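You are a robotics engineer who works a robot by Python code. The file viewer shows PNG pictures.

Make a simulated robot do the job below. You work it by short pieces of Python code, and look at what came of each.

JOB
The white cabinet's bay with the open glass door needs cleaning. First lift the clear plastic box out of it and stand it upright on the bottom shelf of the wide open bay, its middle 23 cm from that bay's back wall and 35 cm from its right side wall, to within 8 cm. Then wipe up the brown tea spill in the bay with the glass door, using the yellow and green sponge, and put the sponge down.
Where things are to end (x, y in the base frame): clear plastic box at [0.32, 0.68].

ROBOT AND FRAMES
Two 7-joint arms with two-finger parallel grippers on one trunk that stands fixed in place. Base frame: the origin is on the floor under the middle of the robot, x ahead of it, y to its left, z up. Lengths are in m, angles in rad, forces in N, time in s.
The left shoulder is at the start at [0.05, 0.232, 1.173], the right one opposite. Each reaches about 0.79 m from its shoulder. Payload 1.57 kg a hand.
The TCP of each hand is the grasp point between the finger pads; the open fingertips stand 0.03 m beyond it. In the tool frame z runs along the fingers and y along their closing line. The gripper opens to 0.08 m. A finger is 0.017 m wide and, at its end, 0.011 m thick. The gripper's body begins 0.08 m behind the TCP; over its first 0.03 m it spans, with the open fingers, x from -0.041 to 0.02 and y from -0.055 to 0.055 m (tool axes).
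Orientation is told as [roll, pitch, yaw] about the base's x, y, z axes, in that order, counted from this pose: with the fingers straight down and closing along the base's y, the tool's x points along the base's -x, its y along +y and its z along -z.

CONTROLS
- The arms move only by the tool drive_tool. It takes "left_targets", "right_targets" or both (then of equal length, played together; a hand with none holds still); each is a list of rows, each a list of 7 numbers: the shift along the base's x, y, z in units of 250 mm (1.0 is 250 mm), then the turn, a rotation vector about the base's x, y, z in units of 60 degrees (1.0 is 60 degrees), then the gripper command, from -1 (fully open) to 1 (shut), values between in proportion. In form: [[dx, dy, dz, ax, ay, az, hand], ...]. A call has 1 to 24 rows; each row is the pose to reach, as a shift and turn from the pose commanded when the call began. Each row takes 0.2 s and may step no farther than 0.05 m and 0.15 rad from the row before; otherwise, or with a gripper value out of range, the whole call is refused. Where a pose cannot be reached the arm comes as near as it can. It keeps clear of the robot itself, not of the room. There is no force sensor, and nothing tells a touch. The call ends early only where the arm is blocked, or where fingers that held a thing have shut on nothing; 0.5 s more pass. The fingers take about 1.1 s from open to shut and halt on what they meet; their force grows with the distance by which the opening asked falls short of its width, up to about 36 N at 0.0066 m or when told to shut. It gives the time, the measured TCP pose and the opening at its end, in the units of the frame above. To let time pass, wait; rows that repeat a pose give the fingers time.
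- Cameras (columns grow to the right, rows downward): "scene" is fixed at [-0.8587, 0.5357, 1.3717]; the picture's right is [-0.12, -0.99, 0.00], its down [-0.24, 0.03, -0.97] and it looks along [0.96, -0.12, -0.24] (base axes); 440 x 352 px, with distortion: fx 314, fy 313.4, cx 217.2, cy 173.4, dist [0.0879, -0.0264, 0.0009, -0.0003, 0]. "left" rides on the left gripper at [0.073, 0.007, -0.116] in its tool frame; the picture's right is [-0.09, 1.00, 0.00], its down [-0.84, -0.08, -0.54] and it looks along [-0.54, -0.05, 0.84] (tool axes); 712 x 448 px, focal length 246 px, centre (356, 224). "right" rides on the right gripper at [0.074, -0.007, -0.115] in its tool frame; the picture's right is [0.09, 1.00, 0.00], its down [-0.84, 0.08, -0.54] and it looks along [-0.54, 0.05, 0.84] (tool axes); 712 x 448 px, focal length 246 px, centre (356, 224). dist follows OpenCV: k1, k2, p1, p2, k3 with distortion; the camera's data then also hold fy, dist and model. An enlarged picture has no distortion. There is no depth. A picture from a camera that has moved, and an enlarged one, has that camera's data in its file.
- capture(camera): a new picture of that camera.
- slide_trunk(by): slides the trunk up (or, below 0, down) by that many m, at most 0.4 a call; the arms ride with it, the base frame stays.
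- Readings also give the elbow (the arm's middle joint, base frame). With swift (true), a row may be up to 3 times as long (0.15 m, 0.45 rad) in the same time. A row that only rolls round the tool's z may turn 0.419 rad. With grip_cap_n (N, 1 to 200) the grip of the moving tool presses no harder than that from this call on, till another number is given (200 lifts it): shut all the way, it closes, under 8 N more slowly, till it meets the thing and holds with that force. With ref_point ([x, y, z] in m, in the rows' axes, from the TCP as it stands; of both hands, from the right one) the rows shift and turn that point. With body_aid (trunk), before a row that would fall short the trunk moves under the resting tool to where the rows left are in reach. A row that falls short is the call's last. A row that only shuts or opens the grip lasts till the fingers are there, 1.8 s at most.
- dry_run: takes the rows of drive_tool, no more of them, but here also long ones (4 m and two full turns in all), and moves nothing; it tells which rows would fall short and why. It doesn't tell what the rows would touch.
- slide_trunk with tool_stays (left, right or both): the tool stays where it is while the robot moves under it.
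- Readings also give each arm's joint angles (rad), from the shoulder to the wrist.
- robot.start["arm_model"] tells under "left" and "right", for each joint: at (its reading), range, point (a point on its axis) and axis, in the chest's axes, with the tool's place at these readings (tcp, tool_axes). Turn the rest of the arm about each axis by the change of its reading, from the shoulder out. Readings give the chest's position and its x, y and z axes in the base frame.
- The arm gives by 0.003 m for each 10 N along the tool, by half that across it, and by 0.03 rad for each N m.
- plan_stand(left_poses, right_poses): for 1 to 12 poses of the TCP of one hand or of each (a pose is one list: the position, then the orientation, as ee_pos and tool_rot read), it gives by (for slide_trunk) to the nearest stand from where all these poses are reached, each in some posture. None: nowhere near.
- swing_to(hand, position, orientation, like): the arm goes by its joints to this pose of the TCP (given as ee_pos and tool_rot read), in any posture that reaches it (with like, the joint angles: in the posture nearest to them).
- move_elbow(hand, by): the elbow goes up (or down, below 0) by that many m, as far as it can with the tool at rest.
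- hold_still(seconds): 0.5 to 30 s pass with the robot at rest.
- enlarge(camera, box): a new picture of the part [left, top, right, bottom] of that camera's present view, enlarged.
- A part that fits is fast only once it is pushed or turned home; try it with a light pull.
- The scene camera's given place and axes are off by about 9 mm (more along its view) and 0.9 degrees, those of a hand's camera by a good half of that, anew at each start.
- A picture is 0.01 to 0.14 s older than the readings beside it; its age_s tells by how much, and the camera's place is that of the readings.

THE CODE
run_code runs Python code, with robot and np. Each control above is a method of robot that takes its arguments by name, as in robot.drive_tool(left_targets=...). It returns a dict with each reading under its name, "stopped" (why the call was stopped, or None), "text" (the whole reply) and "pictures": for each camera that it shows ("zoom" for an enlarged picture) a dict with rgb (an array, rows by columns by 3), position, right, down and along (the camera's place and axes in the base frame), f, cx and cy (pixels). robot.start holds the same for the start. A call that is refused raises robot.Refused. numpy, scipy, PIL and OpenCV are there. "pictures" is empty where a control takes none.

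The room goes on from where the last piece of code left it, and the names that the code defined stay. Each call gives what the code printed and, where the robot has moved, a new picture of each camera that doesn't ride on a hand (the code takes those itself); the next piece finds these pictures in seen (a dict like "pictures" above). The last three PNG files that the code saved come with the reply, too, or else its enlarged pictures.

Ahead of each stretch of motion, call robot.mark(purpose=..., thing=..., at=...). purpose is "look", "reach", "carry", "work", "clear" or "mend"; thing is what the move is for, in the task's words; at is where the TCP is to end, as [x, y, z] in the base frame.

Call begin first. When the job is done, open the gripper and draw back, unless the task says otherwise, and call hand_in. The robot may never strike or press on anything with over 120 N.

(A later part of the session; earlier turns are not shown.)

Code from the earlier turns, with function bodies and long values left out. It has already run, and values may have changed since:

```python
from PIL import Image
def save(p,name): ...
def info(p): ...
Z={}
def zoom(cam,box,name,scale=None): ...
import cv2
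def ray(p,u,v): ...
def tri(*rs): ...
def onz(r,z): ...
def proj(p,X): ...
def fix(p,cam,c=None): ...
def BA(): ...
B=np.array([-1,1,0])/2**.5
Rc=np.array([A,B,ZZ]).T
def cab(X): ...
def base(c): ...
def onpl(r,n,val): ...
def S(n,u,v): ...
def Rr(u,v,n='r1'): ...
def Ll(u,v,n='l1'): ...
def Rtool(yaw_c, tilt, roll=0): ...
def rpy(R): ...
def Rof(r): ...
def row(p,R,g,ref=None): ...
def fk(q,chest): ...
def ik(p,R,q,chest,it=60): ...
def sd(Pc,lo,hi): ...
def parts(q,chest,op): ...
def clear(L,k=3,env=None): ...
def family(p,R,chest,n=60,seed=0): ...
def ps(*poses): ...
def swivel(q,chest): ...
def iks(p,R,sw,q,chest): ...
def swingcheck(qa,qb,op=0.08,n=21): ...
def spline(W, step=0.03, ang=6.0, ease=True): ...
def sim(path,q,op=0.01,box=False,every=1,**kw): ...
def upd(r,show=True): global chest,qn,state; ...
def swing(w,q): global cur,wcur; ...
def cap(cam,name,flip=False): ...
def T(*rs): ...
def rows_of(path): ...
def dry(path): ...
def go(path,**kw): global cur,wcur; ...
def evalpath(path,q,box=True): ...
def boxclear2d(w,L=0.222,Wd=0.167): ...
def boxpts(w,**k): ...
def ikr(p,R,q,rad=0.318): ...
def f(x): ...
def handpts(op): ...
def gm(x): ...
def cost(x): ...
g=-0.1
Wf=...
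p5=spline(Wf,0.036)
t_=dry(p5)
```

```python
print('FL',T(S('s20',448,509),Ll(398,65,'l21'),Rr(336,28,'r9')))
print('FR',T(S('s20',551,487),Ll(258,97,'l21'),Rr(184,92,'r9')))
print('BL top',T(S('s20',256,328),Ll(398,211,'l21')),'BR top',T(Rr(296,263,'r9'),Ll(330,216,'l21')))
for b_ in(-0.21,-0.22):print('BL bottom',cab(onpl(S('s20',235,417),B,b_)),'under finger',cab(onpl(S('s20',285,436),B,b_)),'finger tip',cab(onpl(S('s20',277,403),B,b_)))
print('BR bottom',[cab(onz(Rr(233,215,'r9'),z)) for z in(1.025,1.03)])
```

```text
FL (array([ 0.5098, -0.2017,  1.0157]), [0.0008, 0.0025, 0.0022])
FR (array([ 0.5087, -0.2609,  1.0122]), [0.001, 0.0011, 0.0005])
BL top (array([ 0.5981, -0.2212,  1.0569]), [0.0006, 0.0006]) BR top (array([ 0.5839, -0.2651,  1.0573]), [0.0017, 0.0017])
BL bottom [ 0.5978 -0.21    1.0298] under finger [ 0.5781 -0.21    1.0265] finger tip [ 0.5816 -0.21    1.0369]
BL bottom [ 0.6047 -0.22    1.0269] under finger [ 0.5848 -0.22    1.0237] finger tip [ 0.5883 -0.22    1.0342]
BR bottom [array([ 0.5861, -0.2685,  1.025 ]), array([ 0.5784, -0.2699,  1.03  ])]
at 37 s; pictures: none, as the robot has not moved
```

```python
Wg=[wcur,[0.578,-0.236,1.043,-8,47,0,g],[0.595,-0.236,1.033,-5,45.5,0,g],[0.66,-0.236,1.033,-3,45.5,0,g],[0.735,-0.238,1.033,0,45.5,0,g]]
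p6=spline(Wg,0.011,4);sim(p6,qn,0.045,every=3);t_=dry(p6);print(len(p6),t_)
if t_.startswith('every'):
    robot.mark(purpose='work',thing='brown tea spill',at=base(Wg[-1][:3]).tolist())
    go(p6);cap('left','l22');zoom('right',[520,255,660,345],'r10');zoom('scene',[226,145,286,193],'s21',2)
```

```text
0 [  0.558  -0.236   1.059 -13.979  51.609] [ 0.51 -0.01 -0.29  1.81 -0.5  -1.63  0.64] 0.0 sw 8 [(0.034, 'counter', 'finger'), (0.074, 'div', 'finger')] 
3 [ 0.58  -0.236  1.042 -7.609 46.776] [ 0.58 -0.03 -0.24  1.66 -0.51 -1.65  0.7 ] 0.0 sw 6 [(0.015, 'counter', 'finger'), (0.069, 'div', 'body')] 
6 [ 0.608 -0.236  1.033 -4.35  45.5  ] [ 0.64 -0.03 -0.19  1.52 -0.5  -1.61  0.74] 0.0 sw 6 [(0.006, 'counter', 'finger'), (0.063, 'div', 'body')] 
9 [ 0.64  -0.236  1.033 -3.531 45.5  ] [ 0.71  0.   -0.16  1.41 -0.47 -1.55  0.74] 0.0 sw 6 [(0.006, 'counter', 'finger'), (0.062, 'div', 'body')] 
12 [ 0.672 -0.236  1.033 -2.586 45.5  ] [ 0.78  0.03 -0.13  1.27 -0.45 -1.48  0.75] 0.0 sw 6 [(0.006, 'counter', 'finger'), (0.061, 'div', 'body')] 
15 [ 0.703 -0.237  1.033 -1.371 45.5  ] [ 0.87  0.05 -0.11  1.11 -0.44 -1.4   0.77] 0.0 sw 7 [(0.006, 'counter', 'finger'), (0.059, 'div', 'fore')] 
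18 [ 0.731 -0.238  1.033 -0.164 45.5  ] [ 0.96  0.07 -0.1   0.92 -0.44 -1.32  0.8 ] 0.0 sw 7 [(0.006, 'counter', 'finger'), (0.044, 'div', 'fore')] 
19 [ 0.735 -0.238  1.033 -0.    45.5  ] [ 0.98  0.07 -0.09  0.9  -0.44 -1.31  0.81] 0.0 sw 7 [(0.006, 'counter', 'finger'), (0.041, 'div', 'fore')] 
20 every row is in reach
t 41.2 stopped None tcp [ 0.7333 -0.2384  1.035 ] rot [ -0.5 -45.6  45. ] op 0.0456 q [ 0.97   0.068 -0.08   0.92  -0.447 -1.312  0.789] elbow [ 0.3907 -0.0354  1.1093] sw 6 chest [-0.0014 -0.0004  1.264 ] [(0.009, 'counter', 'finger'), (0.042, 'div', 'fore')]
r10 (448, 712, 3) {'position': [0.2259, -0.3047, 1.4385], 'right': [-0.0925, 0.9957, 0.0007], 'down': [0.8359, 0.0773, 0.5435], 'along': [0.5411, 0.0508, -0.8395], 'f': 1222.1, 'cx': -808.8, 'cy': -154.3, 'age_s': 0.033}
s21 (351, 440, 3) {'position': [-0.8587, 0.5357, 1.3717], 'right': [-0.1232, -0.9924, 0.0], 'down': [-0.2363, 0.0293, -0.9712], 'along': [0.9638, -0.1196, -0.2381], 'f': 2291.2, 'cx': -62.1, 'cy': 207.3, 'age_s': 0.088}
at 41 s; pictures: scene, l22.png, r10.png, s21.png
```

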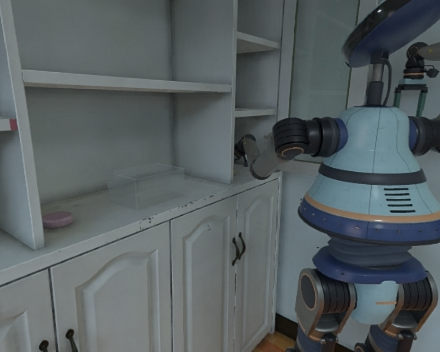

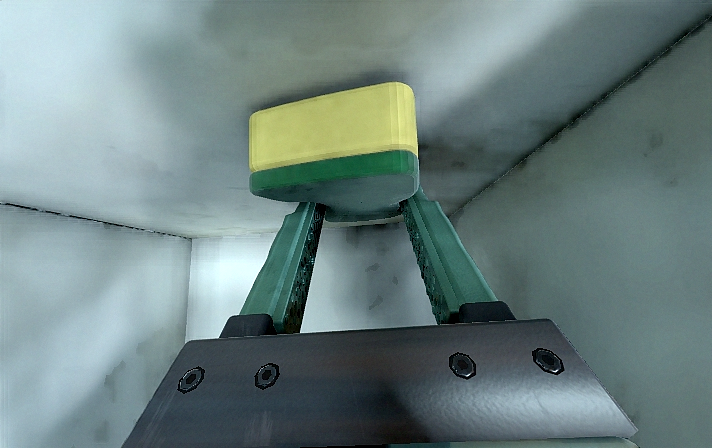

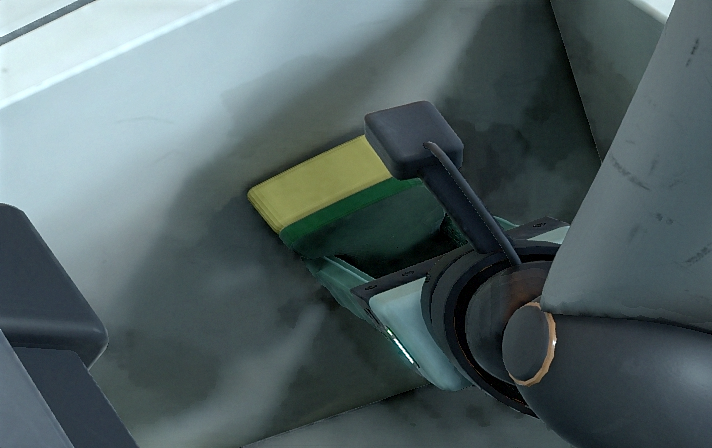

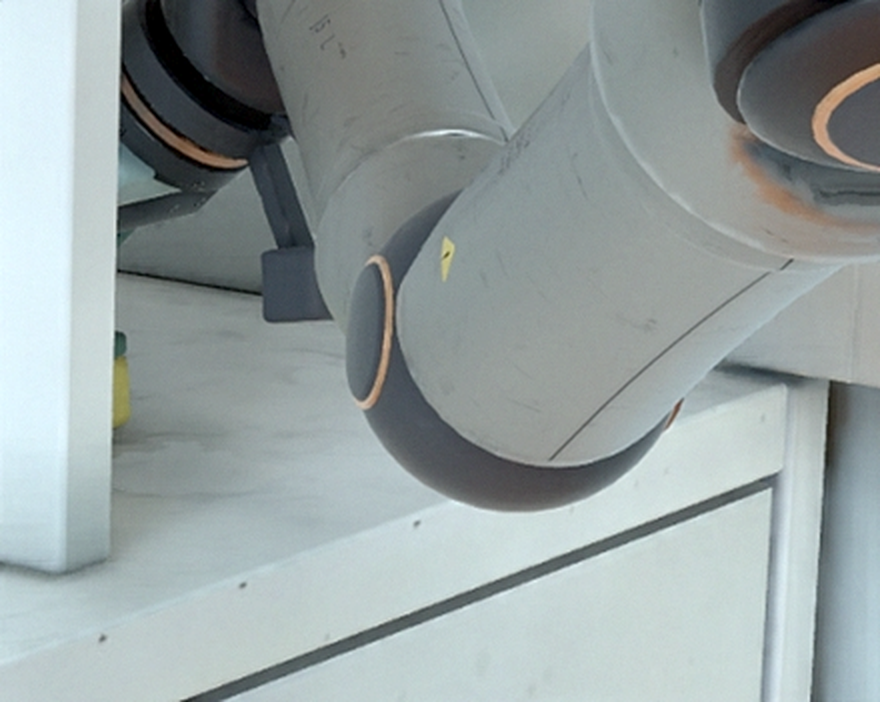

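```python
zoom('right',[555,252,630,300],'r11');zoom('left',[130,0,560,200],'l23');
def chroma(p,name):
    a=cv2.GaussianBlur(np.asarray(p['rgb']).astype(np.float32),(0,0),2);c=(a[...,0]-a[...,2])/(a.sum(2)/3+5);m=np.median(c)
    Image.fromarray(np.clip(128+(c-m)*900,0,255).astype(np.uint8)).save(name+'.png')
chroma(Z['r11'],'c1')
print([np.round(proj(fix(Z['r11'],'right'),base([a,b,1]))) for a,b in [(0.615,-0.265),(0.605,-0.24),(0.627,-0.207),(0.66,-0.229),(0.655,-0.26)]])
```

```text
r11 (448, 712, 3) {'position': [0.2259, -0.3047, 1.4385], 'right': [-0.0925, 0.9957, 0.0007], 'down': [0.8359, 0.0773, 0.5435], 'along': [0.5411, 0.0508, -0.8395], 'f': 2291.4, 'cx': -1851.3, 'cy': -261.3, 'age_s': 0.033}
l23 (448, 712, 3) {'position': [0.5869, 0.2609, 1.0665], 'right': [-0.6535, 0.7546, 0.059], 'down': [0.1922, 0.0901, 0.9772], 'along': [0.7321, 0.6499, -0.2039], 'f': 406.5, 'cx': 374.2, 'cy': 370.9, 'age_s': 0.026}
[array([ 83., 226.]), array([174., 161.]), array([333., 149.]), array([273., 258.]), array([144., 299.])]
at 41 s; pictures: r11.png, l23.png, c1.png
```

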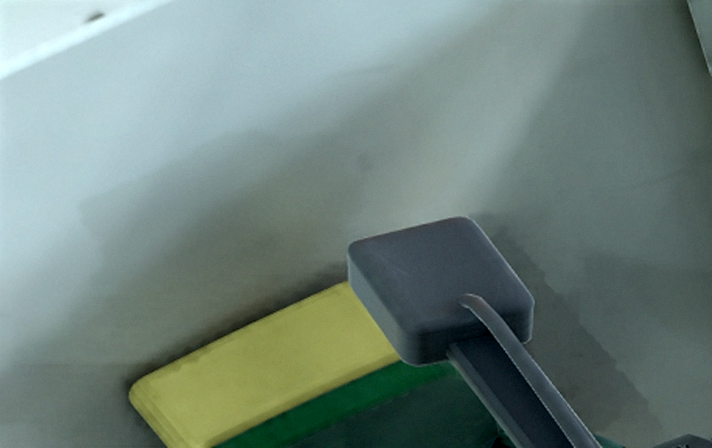

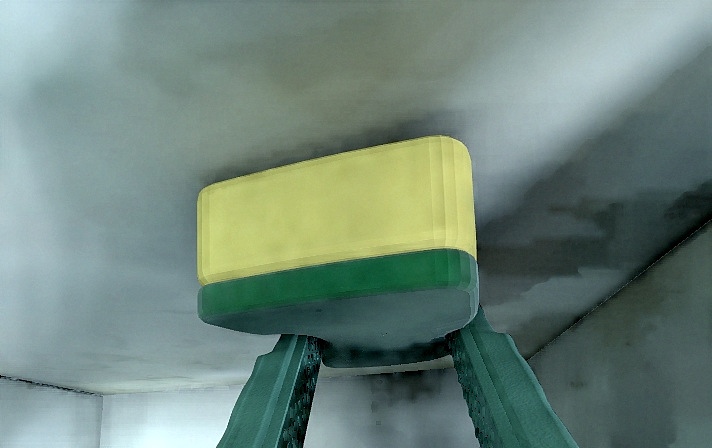

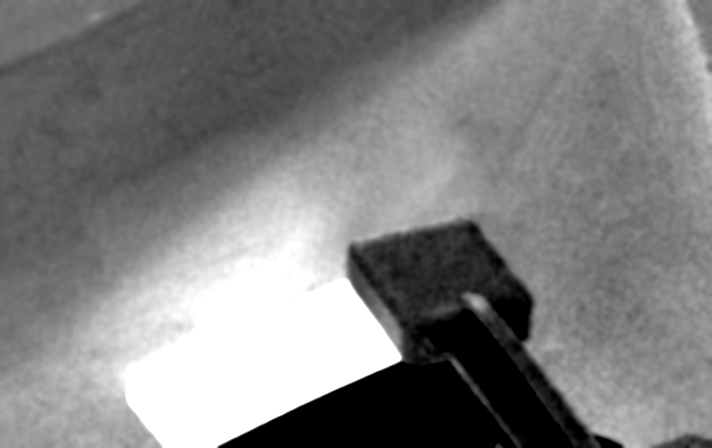

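```python
print('dot',cab(onz(Rr(365,162,'r11'),1)),'sponge near-right',cab(onz(Rr(130,395,'r11'),1.002)),'near-left',cab(onz(Ll(455,137,'l23'),1.001)))
Wh=[wcur,[0.69,-0.226,1.032,-2,45.5,0,g],[0.63,-0.223,1.032,-3,45.5,0,g],[0.585,-0.235,1.032,-4,45.5,0,g],[0.57,-0.236,1.04,-5,46.5,0,g],[0.555,-0.232,1.06,-6,49,0,g]]
p7=spline(Wh,0.0125,4);p7b=spline([Wh[-1],[0.50,-0.205,1.082,-6,54,0,g]],0.022,5,ease=False)
p7=np.r_[p7[:-2],[p7[-1]],p7b];sim(p7,qn,0.045,every=4);t_=dry(p7);print(len(p7),t_)
if t_.startswith('every'):
    robot.mark(purpose='work',thing='brown tea spill',at=base(p7[-1][:3]).tolist())
    go(p7);cap('left','l24');zoom('right',[520,255,660,345],'r12');zoom('scene',[226,145,286,193],'s22',2)
```

```text
dot [ 0.6371 -0.2017  1.    ] sponge near-right [ 0.6903 -0.2742  1.002 ] near-left [ 0.6816 -0.2184  1.001 ]
0 [ 0.731 -0.237  1.033 -0.229 45.5  ] [ 0.96  0.07 -0.08  0.93 -0.45 -1.32  0.79] 0.0 sw 6 [(0.006, 'counter', 'finger'), (0.044, 'div', 'fore')] 
4 [ 0.687 -0.226  1.032 -2.062 45.5  ] [ 0.79  0.05 -0.1   1.24 -0.45 -1.45  0.73] 0.0 sw 6 [(0.005, 'counter', 'finger'), (0.051, 'div', 'body')] 
8 [ 0.639 -0.223  1.032 -2.847 45.5  ] [ 0.68  0.01 -0.14  1.46 -0.48 -1.56  0.73] 0.0 sw 5 [(0.005, 'counter', 'finger'), (0.05, 'div', 'body')] 
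12 [ 0.591 -0.234  1.032 -3.789 45.5  ] [ 0.61 -0.05 -0.2   1.57 -0.54 -1.64  0.75] 0.0 sw 4 [(0.005, 'counter', 'finger'), (0.065, 'div', 'body')] 
16 [ 0.555 -0.232  1.06  -6.    49.   ] [ 0.55 -0.07 -0.28  1.74 -0.6  -1.71  0.71] 0.0 sw 5 [(0.034, 'counter', 'finger'), (0.072, 'div', 'finger')] 
19 [ 0.5   -0.205  1.082 -6.    54.   ] [ 0.43 -0.07 -0.42  1.99 -0.73 -1.82  0.7 ] 0.0 sw 6 [(0.062, 'counter', 'finger'), (0.072, 'div', 'finger')] 
20 every row is in reach
t 45.7 stopped None tcp [ 0.4989 -0.204   1.0812] rot [ -0.3 -53.9  39.2] op 0.0452 q [ 0.463 -0.003 -0.469  2.002 -0.668 -1.878  0.763] elbow [0.2981 0.0197 1.0094] sw 12 chest [0.0002 0.0008 1.2635] [(0.062, 'counter', 'finger'), (0.072, 'div', 'finger')]
r12 (448, 712, 3) {'position': [0.2275, -0.3029, 1.4387], 'right': [-0.094, 0.9956, 0.0002], 'down': [0.8367, 0.079, 0.5418], 'along': [0.5394, 0.0511, -0.8405], 'f': 1222.1, 'cx': -808.8, 'cy': -154.3, 'age_s': 0.039}
s22 (351, 440, 3) {'position': [-0.8587, 0.5357, 1.3717], 'right': [-0.1232, -0.9924, 0.0], 'down': [-0.2363, 0.0293, -0.9712], 'along': [0.9638, -0.1196, -0.2381], 'f': 2291.2, 'cx': -62.1, 'cy': 207.3, 'age_s': 0.128}
at 46 s; pictures: scene, l24.png, r12.png, s22.png
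```

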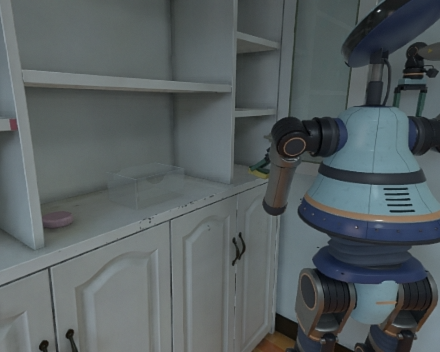

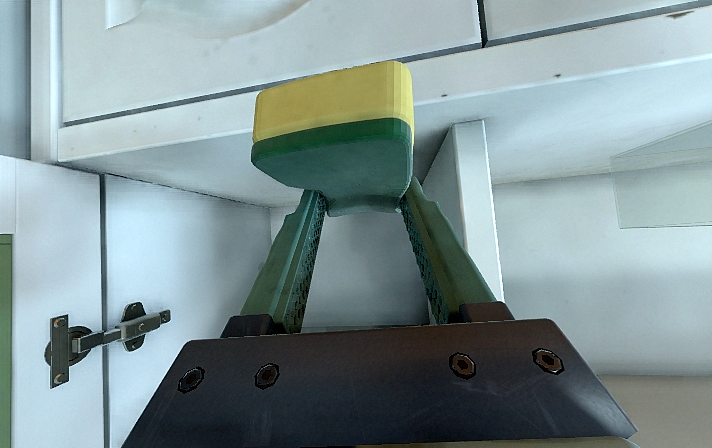

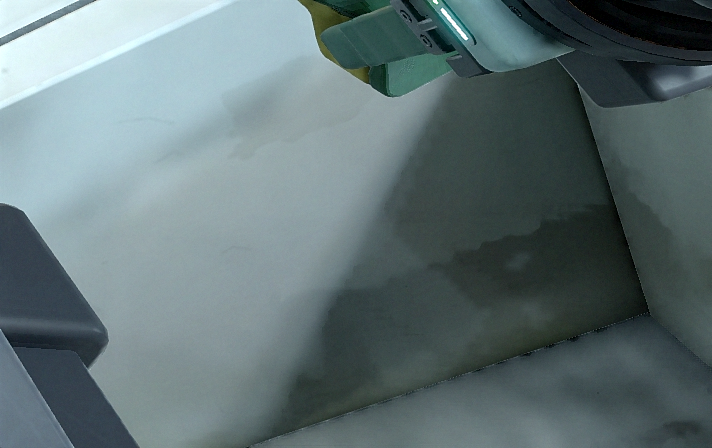

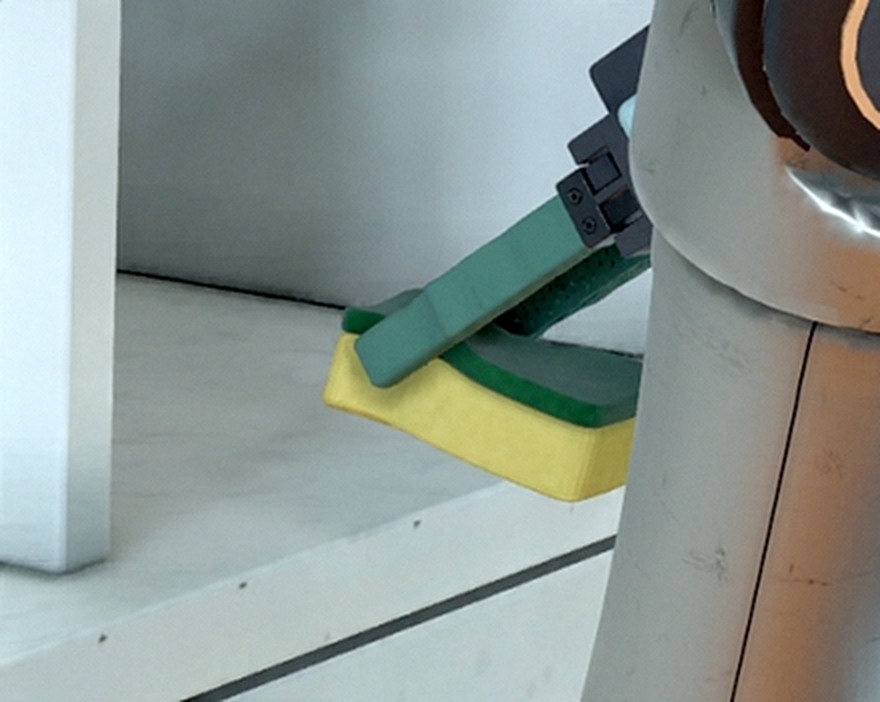

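```python
def topview(name,n=4,box=[545,255,645,320]):
    ims=[]
    for i in range(n):
        p=robot.enlarge(camera='right',box=box)['pictures']['zoom'];ims.append(np.asarray(p['rgb']).astype(np.float32))
    p=dict(p);p['rgb']=np.mean(ims,0);Z[name]=p;return rect(p)
def rect(p):
    q=fix(p,'right');aa,bb=np.meshgrid(np.linspace(0.80,0.55,500),np.linspace(-0.14,-0.34,400),indexing='ij')
    X_=np.stack([aa,bb,np.ones_like(aa)],-1)@Rc.T-q['position'];z=X_@q['along']
    return cv2.remap(np.asarray(p['rgb']).astype(np.float32),(q['cx']+q['f']*(X_@q['right'])/z).astype(np.float32),(q['cy']+q['f']*(X_@q['down'])/z).astype(np.float32),cv2.INTER_LINEAR)
def panel(t,name):
    gl=t.mean(2);hp=cv2.GaussianBlur(gl,(0,0),1.5)/(cv2.GaussianBlur(gl,(0,0),18)+1);c=cv2.GaussianBlur((t[...,0]-t[...,2])/(gl+5),(0,0),2);c=c-np.median(c)
    g3=lambda x:np.repeat(np.clip(x,0,255)[...,None],3,2)
    Image.fromarray(np.hstack([np.clip(t*1.8,0,255),g3(128+(hp-np.median(hp))*2500),g3(128+c*1500)]).astype(np.uint8)).save(name+'.png')
t1=topview('r13');panel(t1,'t1');panel(rect(Z['r8']),'t0');save(Z['r13'],'r13.png')
```

```text
at 46 s; pictures: t1.png, t0.png, r13.png
```

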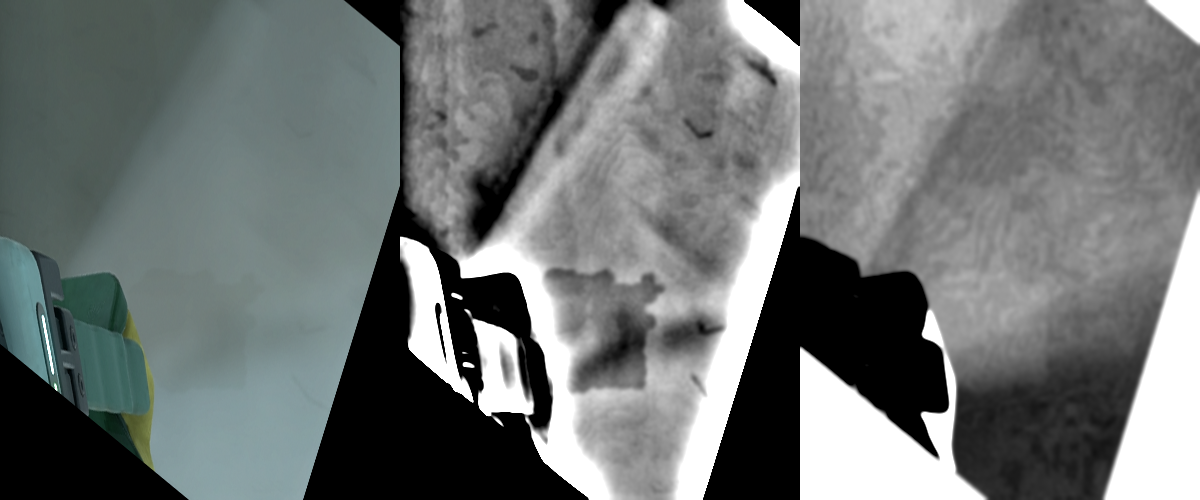

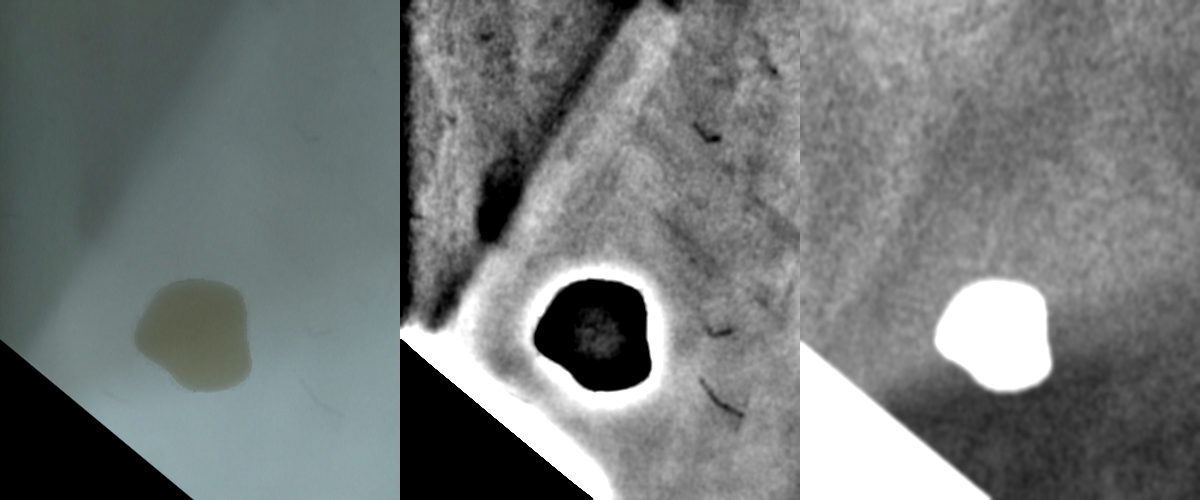

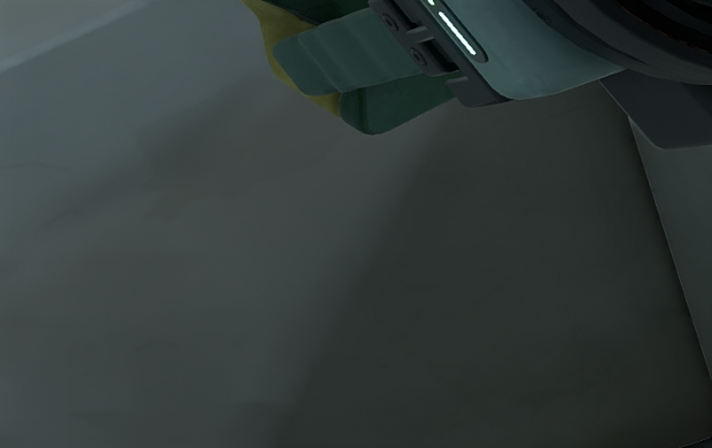

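```python
ta=rect(Z['r11']);panel(ta,'ta');t0=rect(Z['r8'])
def m(t,x,y,r=4): return t[y-r:y+r+1,x-r:x+r+1].reshape(-1,3).mean(0)
for nm,t in(('before',t0),('stroke1',ta),('stroke2',t1)):
    print(nm,'right edge',np.round(m(t,236,372)/m(t,258,372),3),'front edge',np.round(m(t,220,380)/m(t,220,398),3),'far right bit',np.round(m(t,252,292)/m(t,275,292),3),'far edge',np.round(m(t,200,282)/m(t,200,262),3))
crop=lambda t:cv2.resize(t[240:420,110:300],None,fx=3,fy=3,interpolation=cv2.INTER_CUBIC)
c=crop(t1);Image.fromarray(np.clip((c-np.median(c.reshape(-1,3),0))*12+140,0,255).astype(np.uint8)).save('c2.png')
```

```text
before right edge [0.801 0.756 0.653] front edge [0.774 0.736 0.632] far right bit [0.999 0.997 0.993] far edge [0.87  0.855 0.794]
stroke1 right edge [0.899 0.898 0.888] front edge [0.901 0.9   0.887] far right bit [0.922 0.909 0.881] far edge [1.018 1.032 1.075]
stroke2 right edge [0.942 0.943 0.927] front edge [0.927 0.924 0.911] far right bit [0.958 0.949 0.943] far edge [0.967 0.973 0.967]
at 46 s; pictures: ta.png, c2.png
```

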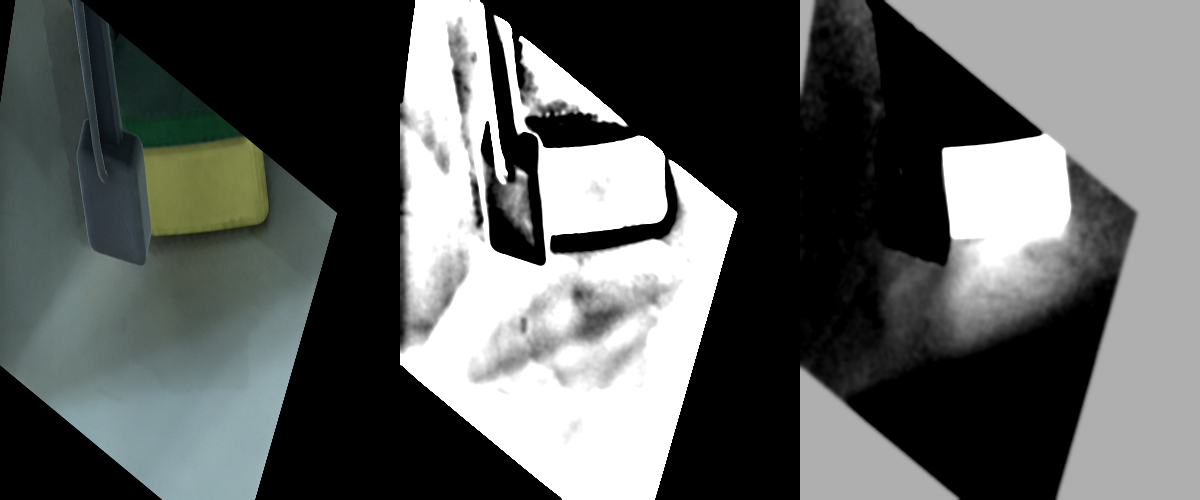

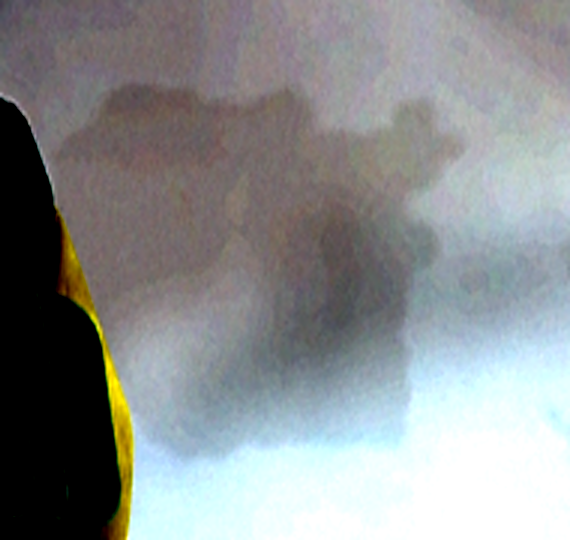

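```python
def step(prof):
    n=len(prof);x=np.arange(n)-n/2;best=None
    for x0 in np.arange(-8,8,0.5):
        M=np.c_[np.ones(n),x,x**2,0.5*np.tanh((x-x0)/1.5)];c,res,_,_=np.linalg.lstsq(M,np.log(prof),rcond=None)
        if best is None or res.sum()<best[0]:best=(res.sum(),x0,np.round(c[3]*100,1))
    return best[1:]
for nm,t in(('before',t0),('stroke1',ta),('stroke2',t1)):
    print(nm,'right',step(t[362:380,220:270].mean(0)),'front',step(t[365:412,205:238].mean(1)))
print('stroke2 far',step(t1[248:295,150:170].mean(1)),'bit',step(t1[285:292,240:285].mean(0)))
```

```text
before right (np.float64(4.0), array([16.8, 20.5, 29.1])) front (np.float64(0.0), array([16.8, 20. , 28.7]))
stroke1 right (np.float64(3.5), array([3.5, 4.6, 5.4])) front (np.float64(0.5), array([3.6, 3.4, 4.8]))
stroke2 right (np.float64(0.5), array([3.4, 3.7, 4.9])) front (np.float64(-0.5), array([3.5, 2.9, 3.8]))
stroke2 far (np.float64(-3.5), array([-3.2, -3.3, -3.9])) bit (np.float64(1.5), array([3.2, 3. , 3.8]))
at 46 s; pictures: none, as the robot has not moved
```

```python
t2=topview('r14',n=6,box=[540,240,658,314]);print(Z['r14']['f'])
t3=topview('r15',n=6,box=[555,252,630,300])
for t in(t1,t2,t3):
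    print('right',step(t[362:380,220:270].mean(0)),'right2',step(t[335:360,220:270].mean(0)),'front',step(t[365:412,205:238].mean(1)),'front2',step(t[365:412,172:200].mean(1)),'far',step(t[248:295,150:170].mean(1)),'far2',step(t[250:297,178:205].mean(1)),'bit',step(t[285:292,240:285].mean(0)))
c=crop((t2+t3)/2);Image.fromarray(np.clip((c-np.median(c.reshape(-1,3),0))*10+140,0,255).astype(np.uint8)).save('c2.png')
print('puddle centre vs shelf',np.round(-100*np.log(m(t0,200,325,8)/m(t0,280,315,8)),1))
```

```text
1481.3
right (np.float64(0.5), array([3.4, 3.7, 4.9])) right2 (np.float64(-0.5), array([3.7, 4.4, 4.8])) front (np.float64(-0.5), array([3.5, 2.9, 3.8])) front2 (np.float64(1.5), array([3.7, 3.6, 4.4])) far (np.float64(-3.5), array([-3.2, -3.3, -3.9])) far2 (np.float64(-1.5), array([-2.7, -3.1, -3.8])) bit (np.float64(1.5), array([3.2, 3. , 3.8]))
right (np.float64(0.5), array([3.5, 4. , 4.7])) right2 (np.float64(0.0), array([4.1, 4.7, 5.3])) front (np.float64(-0.5), array([3.4, 3.4, 4.2])) front2 (np.float64(2.0), array([3.7, 3.6, 4.7])) far (np.float64(-3.5), array([-3.5, -3.6, -3.9])) far2 (np.float64(-2.0), array([-3.2, -3.2, -3.7])) bit (np.float64(1.0), array([3.2, 3.2, 4.5]))
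right (np.float64(0.5), array([3.9, 4.5, 5.3])) right2 (np.float64(-0.5), array([4.5, 5.1, 5.8])) front (np.float64(-1.0), array([2.6, 2.6, 3.4])) front2 (np.float64(1.0), array([4.2, 4.1, 5.1])) far (np.float64(-3.5), array([-4.5, -3.7, -6. ])) far2 (np.float64(-1.5), array([-3.2, -3.1, -3.3])) bit (np.float64(1.0), array([3.9, 4.3, 4.6]))
puddle centre vs shelf [26.1 34.9 56. ]
at 46 s; pictures: c2.png
```

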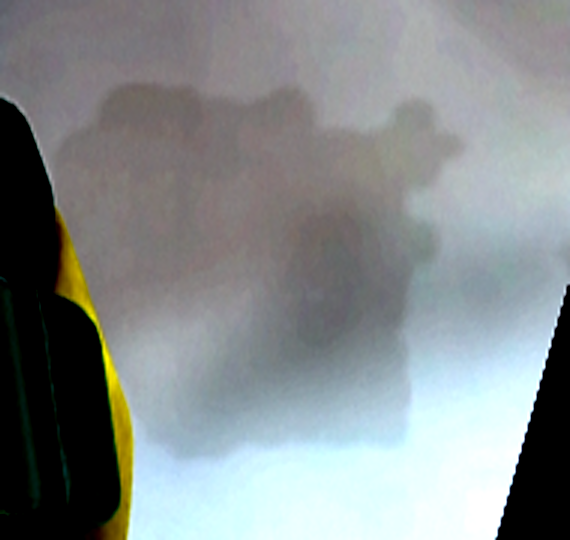

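```python
Wi=[wcur,[0.479,-0.13,1.087,-3,57,0,g],[0.503,-0.06,1.087,1,57,0,g],[0.585,-0.014,1.087,3,56,0,g],[0.72,-0.006,1.085,3,52,0,g],[0.85,-0.021,1.066,5,48,0,g],[0.872,-0.026,1.039,5,48,0,g]]
p8=spline(Wi,0.033);sim(p8,qn,0.045,every=2);t_=dry(p8);print(len(p8),t_)
if t_.startswith('every'):
    robot.mark(purpose='carry',thing='yellow and green sponge',at=base(Wi[-1][:3]).tolist())
    go(p8);cap('left','l25');zoom('scene',[150,135,222,193],'s23',2);t4=topview('r16',n=2,box=[520,245,660,345]);panel(t4,'t4')
```

```text
0 [ 0.494 -0.194  1.083 -5.643 54.647] [ 0.44  0.01 -0.48  2.05 -0.69 -1.9   0.76] 0.0 sw 12 [(0.066, 'counter', 'finger'), (0.071, 'div', 'finger')] 
2 [ 0.479 -0.142  1.087 -3.541 56.896] [ 0.33  0.09 -0.5   2.25 -0.75 -1.96  0.74] 0.0 sw 13 [(0.077, 'counter', 'finger'), (0.077, 'div', 'finger')] 
4 [ 0.493 -0.078  1.087  0.014 57.   ] [ 0.22  0.19 -0.38  2.41 -0.7  -1.98  0.71] 0.0 sw 15 [(0.065, 'div', 'finger'), (0.071, 'counter', 'finger')] 
6 [ 0.534 -0.033  1.087  2.243 56.736] [ 0.16  0.28 -0.16  2.43 -0.54 -1.9   0.68] 0.0 sw 18 [(0.044, 'div', 'finger'), (0.063, 'counter', 'finger')] 
8 [ 0.597 -0.013  1.087  3.    55.783] [ 0.2   0.35  0.04  2.29 -0.35 -1.79  0.64] 0.0 sw 19 [(0.052, 'div', 'finger'), (0.063, 'counter', 'finger')] 
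10 [ 0.66  -0.008  1.086  3.    53.953] [ 0.31  0.4   0.13  2.07 -0.23 -1.69  0.59] 0.0 sw 19 [(0.048, 'div', 'body'), (0.062, 'counter', 'finger')] 
12 [ 0.725 -0.006  1.085  3.01  51.833] [ 0.46  0.45  0.16  1.8  -0.15 -1.57  0.55] 0.0 sw 19 [(0.048, 'div', 'body'), (0.06, 'counter', 'finger')] 
14 [ 0.793 -0.012  1.079  4.078 49.377] [ 0.66  0.49  0.13  1.44 -0.13 -1.43  0.52] 0.0 sw 17 [(0.04, 'div', 'wrist'), (0.053, 'counter', 'finger')] 
16 [ 0.851 -0.021  1.066  5.    48.   ] [ 0.88  0.49  0.07  1.02 -0.15 -1.23  0.53] 0.0 sw 14 [(0.028, 'div', 'wrist'), (0.039, 'counter', 'finger')] 
18 [ 0.872 -0.026  1.039  5.    48.   ] [ 0.96  0.49  0.05  0.8  -0.18 -1.08  0.55] 0.0 sw 13 [(0.013, 'counter', 'finger'), (0.023, 'div', 'wrist')] 
19 every row is in reach
t 49.9 stopped None tcp [ 0.8709 -0.0242  1.0405] rot [ -0.1 -48.   50. ] op 0.0453 q [ 0.972  0.398  0.264  0.805 -0.342 -1.054  0.443] elbow [0.4463 0.0456 1.128 ] sw 0 chest [-0.0003  0.0004  1.263 ] [(0.014, 'counter', 'finger'), (0.025, 'div', 'wrist')]
s23 (351, 440, 3) {'position': [-0.8587, 0.5357, 1.3717], 'right': [-0.1232, -0.9924, 0.0], 'down': [-0.2363, 0.0293, -0.9712], 'along': [0.9638, -0.1196, -0.2381], 'f': 1897.3, 'cx': 407.5, 'cy': 231.9, 'age_s': 0.118}
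at 50 s; pictures: scene, l25.png, s23.png, t4.png
```

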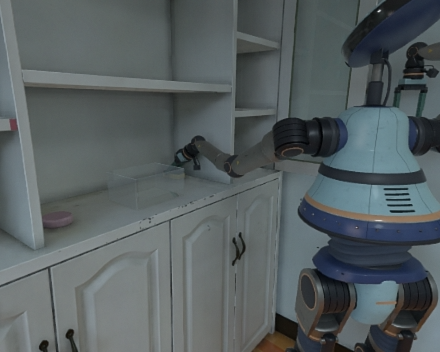

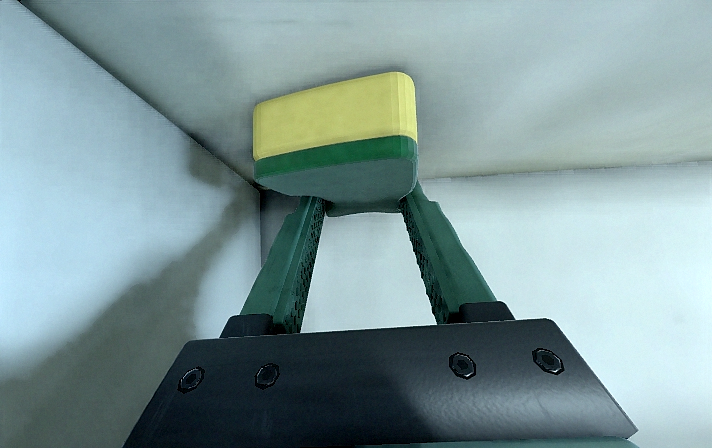

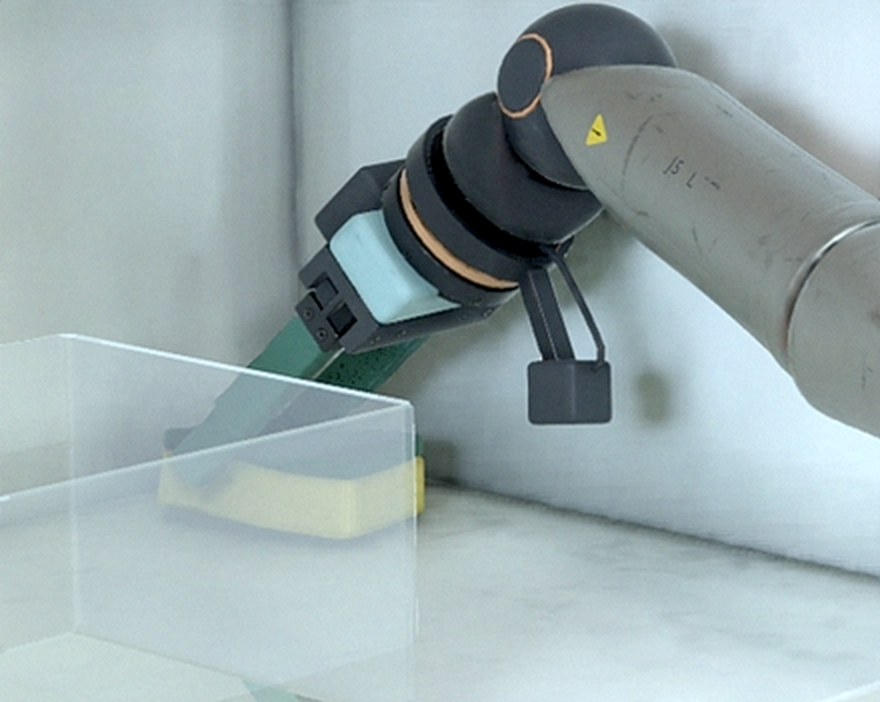

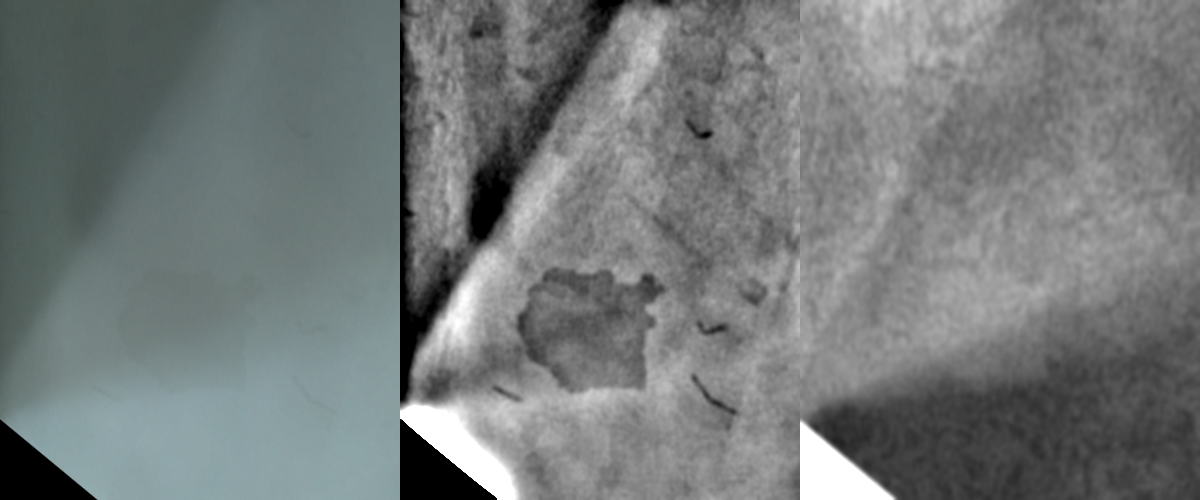

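```python
w0=wcur[:6]+[-1]
Wj=[w0,[0.858,-0.024,1.08,4,49,0,-1],[0.76,-0.005,1.115,1,52,0,-1],[0.60,0.005,1.13,0,55,0,-1]]
p9=np.r_[[w0],spline(Wj,0.035)];sim(p9,qn,0.08,every=2);t_=dry(p9);print(len(p9),t_)
if t_.startswith('every'):
    robot.mark(purpose='clear',thing='yellow and green sponge',at=base(Wj[-1][:3]).tolist())
    go(p9);cap('left','l26');zoom('scene',[20,100,300,260],'s24',2);zoom('right',[500,230,700,370],'r17')
```

```text
0 [ 0.872 -0.026  1.039  5.    48.   ] [ 0.98  0.4   0.26  0.79 -0.35 -1.05  0.45] 0.0 sw 0 [(0.013, 'counter', 'finger'), (0.015, 'div', 'body')] 
2 [ 0.861 -0.025  1.075  4.187 48.813] [ 0.96  0.39  0.27  0.96 -0.32 -1.17  0.39] 0.0 sw 0 [(0.017, 'div', 'body'), (0.049, 'counter', 'finger')] 
4 [ 0.808 -0.013  1.105  2.056 50.764] [ 0.77  0.35  0.31  1.39 -0.27 -1.38  0.3 ] 0.0 sw 1 [(0.031, 'div', 'body'), (0.079, 'counter', 'finger')] 
6 [ 0.738 -0.003  1.118  0.765 52.515] [ 0.6   0.29  0.33  1.78 -0.26 -1.56  0.26] 0.0 sw 2 [(0.044, 'div', 'body'), (0.089, 'boxR', 'finger')] 
8 [ 0.671  0.003  1.127  0.219 53.901] [ 0.47  0.23  0.31  2.08 -0.29 -1.71  0.25] 0.0 sw 3 [(0.05, 'div', 'body'), (0.084, 'boxR', 'finger')] 
10 [ 0.612  0.005  1.13   0.007 54.841] [ 0.37  0.18  0.26  2.31 -0.36 -1.82  0.26] 0.0 sw 4 [(0.052, 'div', 'finger'), (0.084, 'boxF', 'finger')] 
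11 [ 0.6    0.005  1.13   0.    55.   ] [ 0.35  0.17  0.24  2.35 -0.37 -1.84  0.26] 0.0 sw 4 [(0.053, 'div', 'finger'), (0.085, 'boxF', 'finger')] 
12 every row is in reach
t 53.1 stopped None tcp [0.5989 0.0037 1.13  ] rot [  0.1 -54.8  44.8] op 0.0802 q [ 0.342  0.176  0.239  2.356 -0.361 -1.843  0.269] elbow [0.3195 0.0887 0.9957] sw 5 chest [0.0001 0.0006 1.2637] [(0.052, 'div', 'finger'), (0.085, 'boxF', 'finger')]
s24 (351, 440, 3) {'position': [-0.8587, 0.5357, 1.3717], 'right': [-0.1232, -0.9924, 0.0], 'down': [-0.2363, 0.0293, -0.9712], 'along': [0.9638, -0.1196, -0.2381], 'f': 504.5, 'cx': 307.7, 'cy': 164.9, 'age_s': 0.094}
r17 (448, 712, 3) {'position': [0.2274, -0.3031, 1.4386], 'right': [-0.0939, 0.9956, 0.0004], 'down': [0.8366, 0.0788, 0.542], 'along': [0.5396, 0.0513, -0.8403], 'f': 785.6, 'cx': -424.8, 'cy': -19.2, 'age_s': 0.039}
at 53 s; pictures: scene, l26.png, s24.png, r17.png
```

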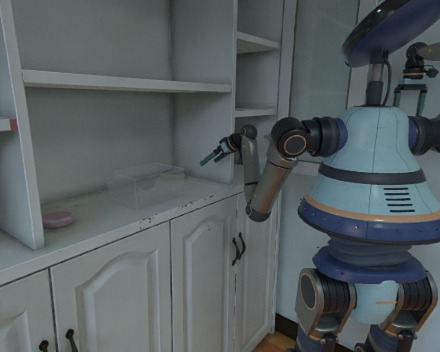

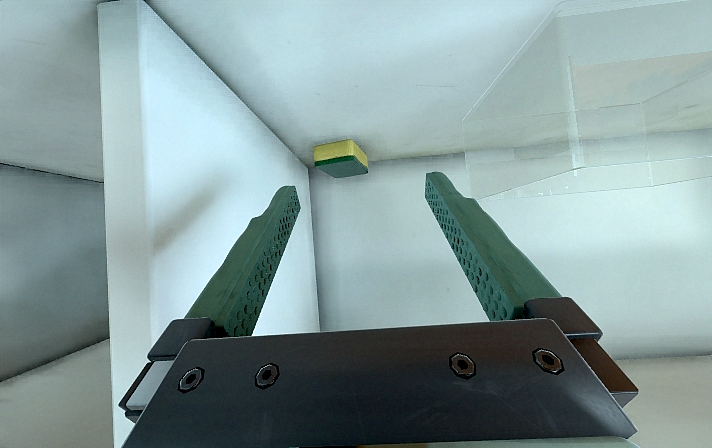

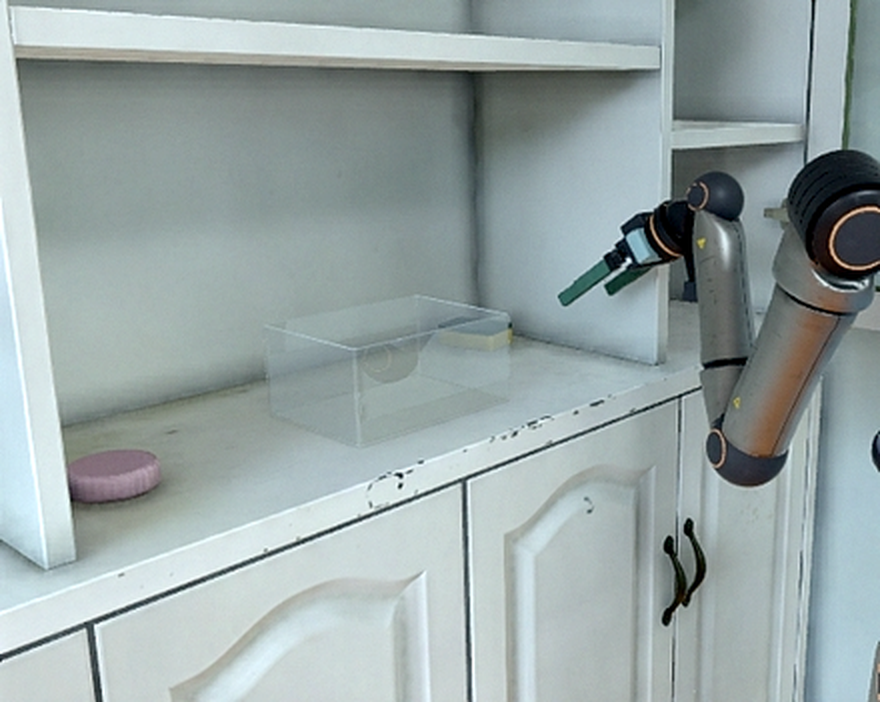

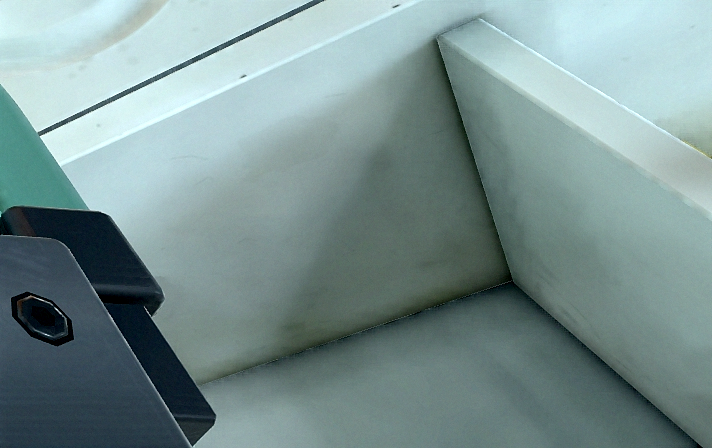

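```python
C=np.array([onz(S('s24',*uv),1.11) for uv in [(264,325),(355,349),(510,314),(417,295)]]);c=cab(C.mean(0))
print('box middle',np.round(C.mean(0),3),'from back',round(0.944-c[0],3),'from right wall',round(c[1]+0.104,3))
```

```text
box middle [0.319 0.684 1.11 ] from back 0.235 from right wall 0.362
at 53 s; pictures: none, as the robot has not moved
```

Request:
hand_in()

```text
Handed in.
```

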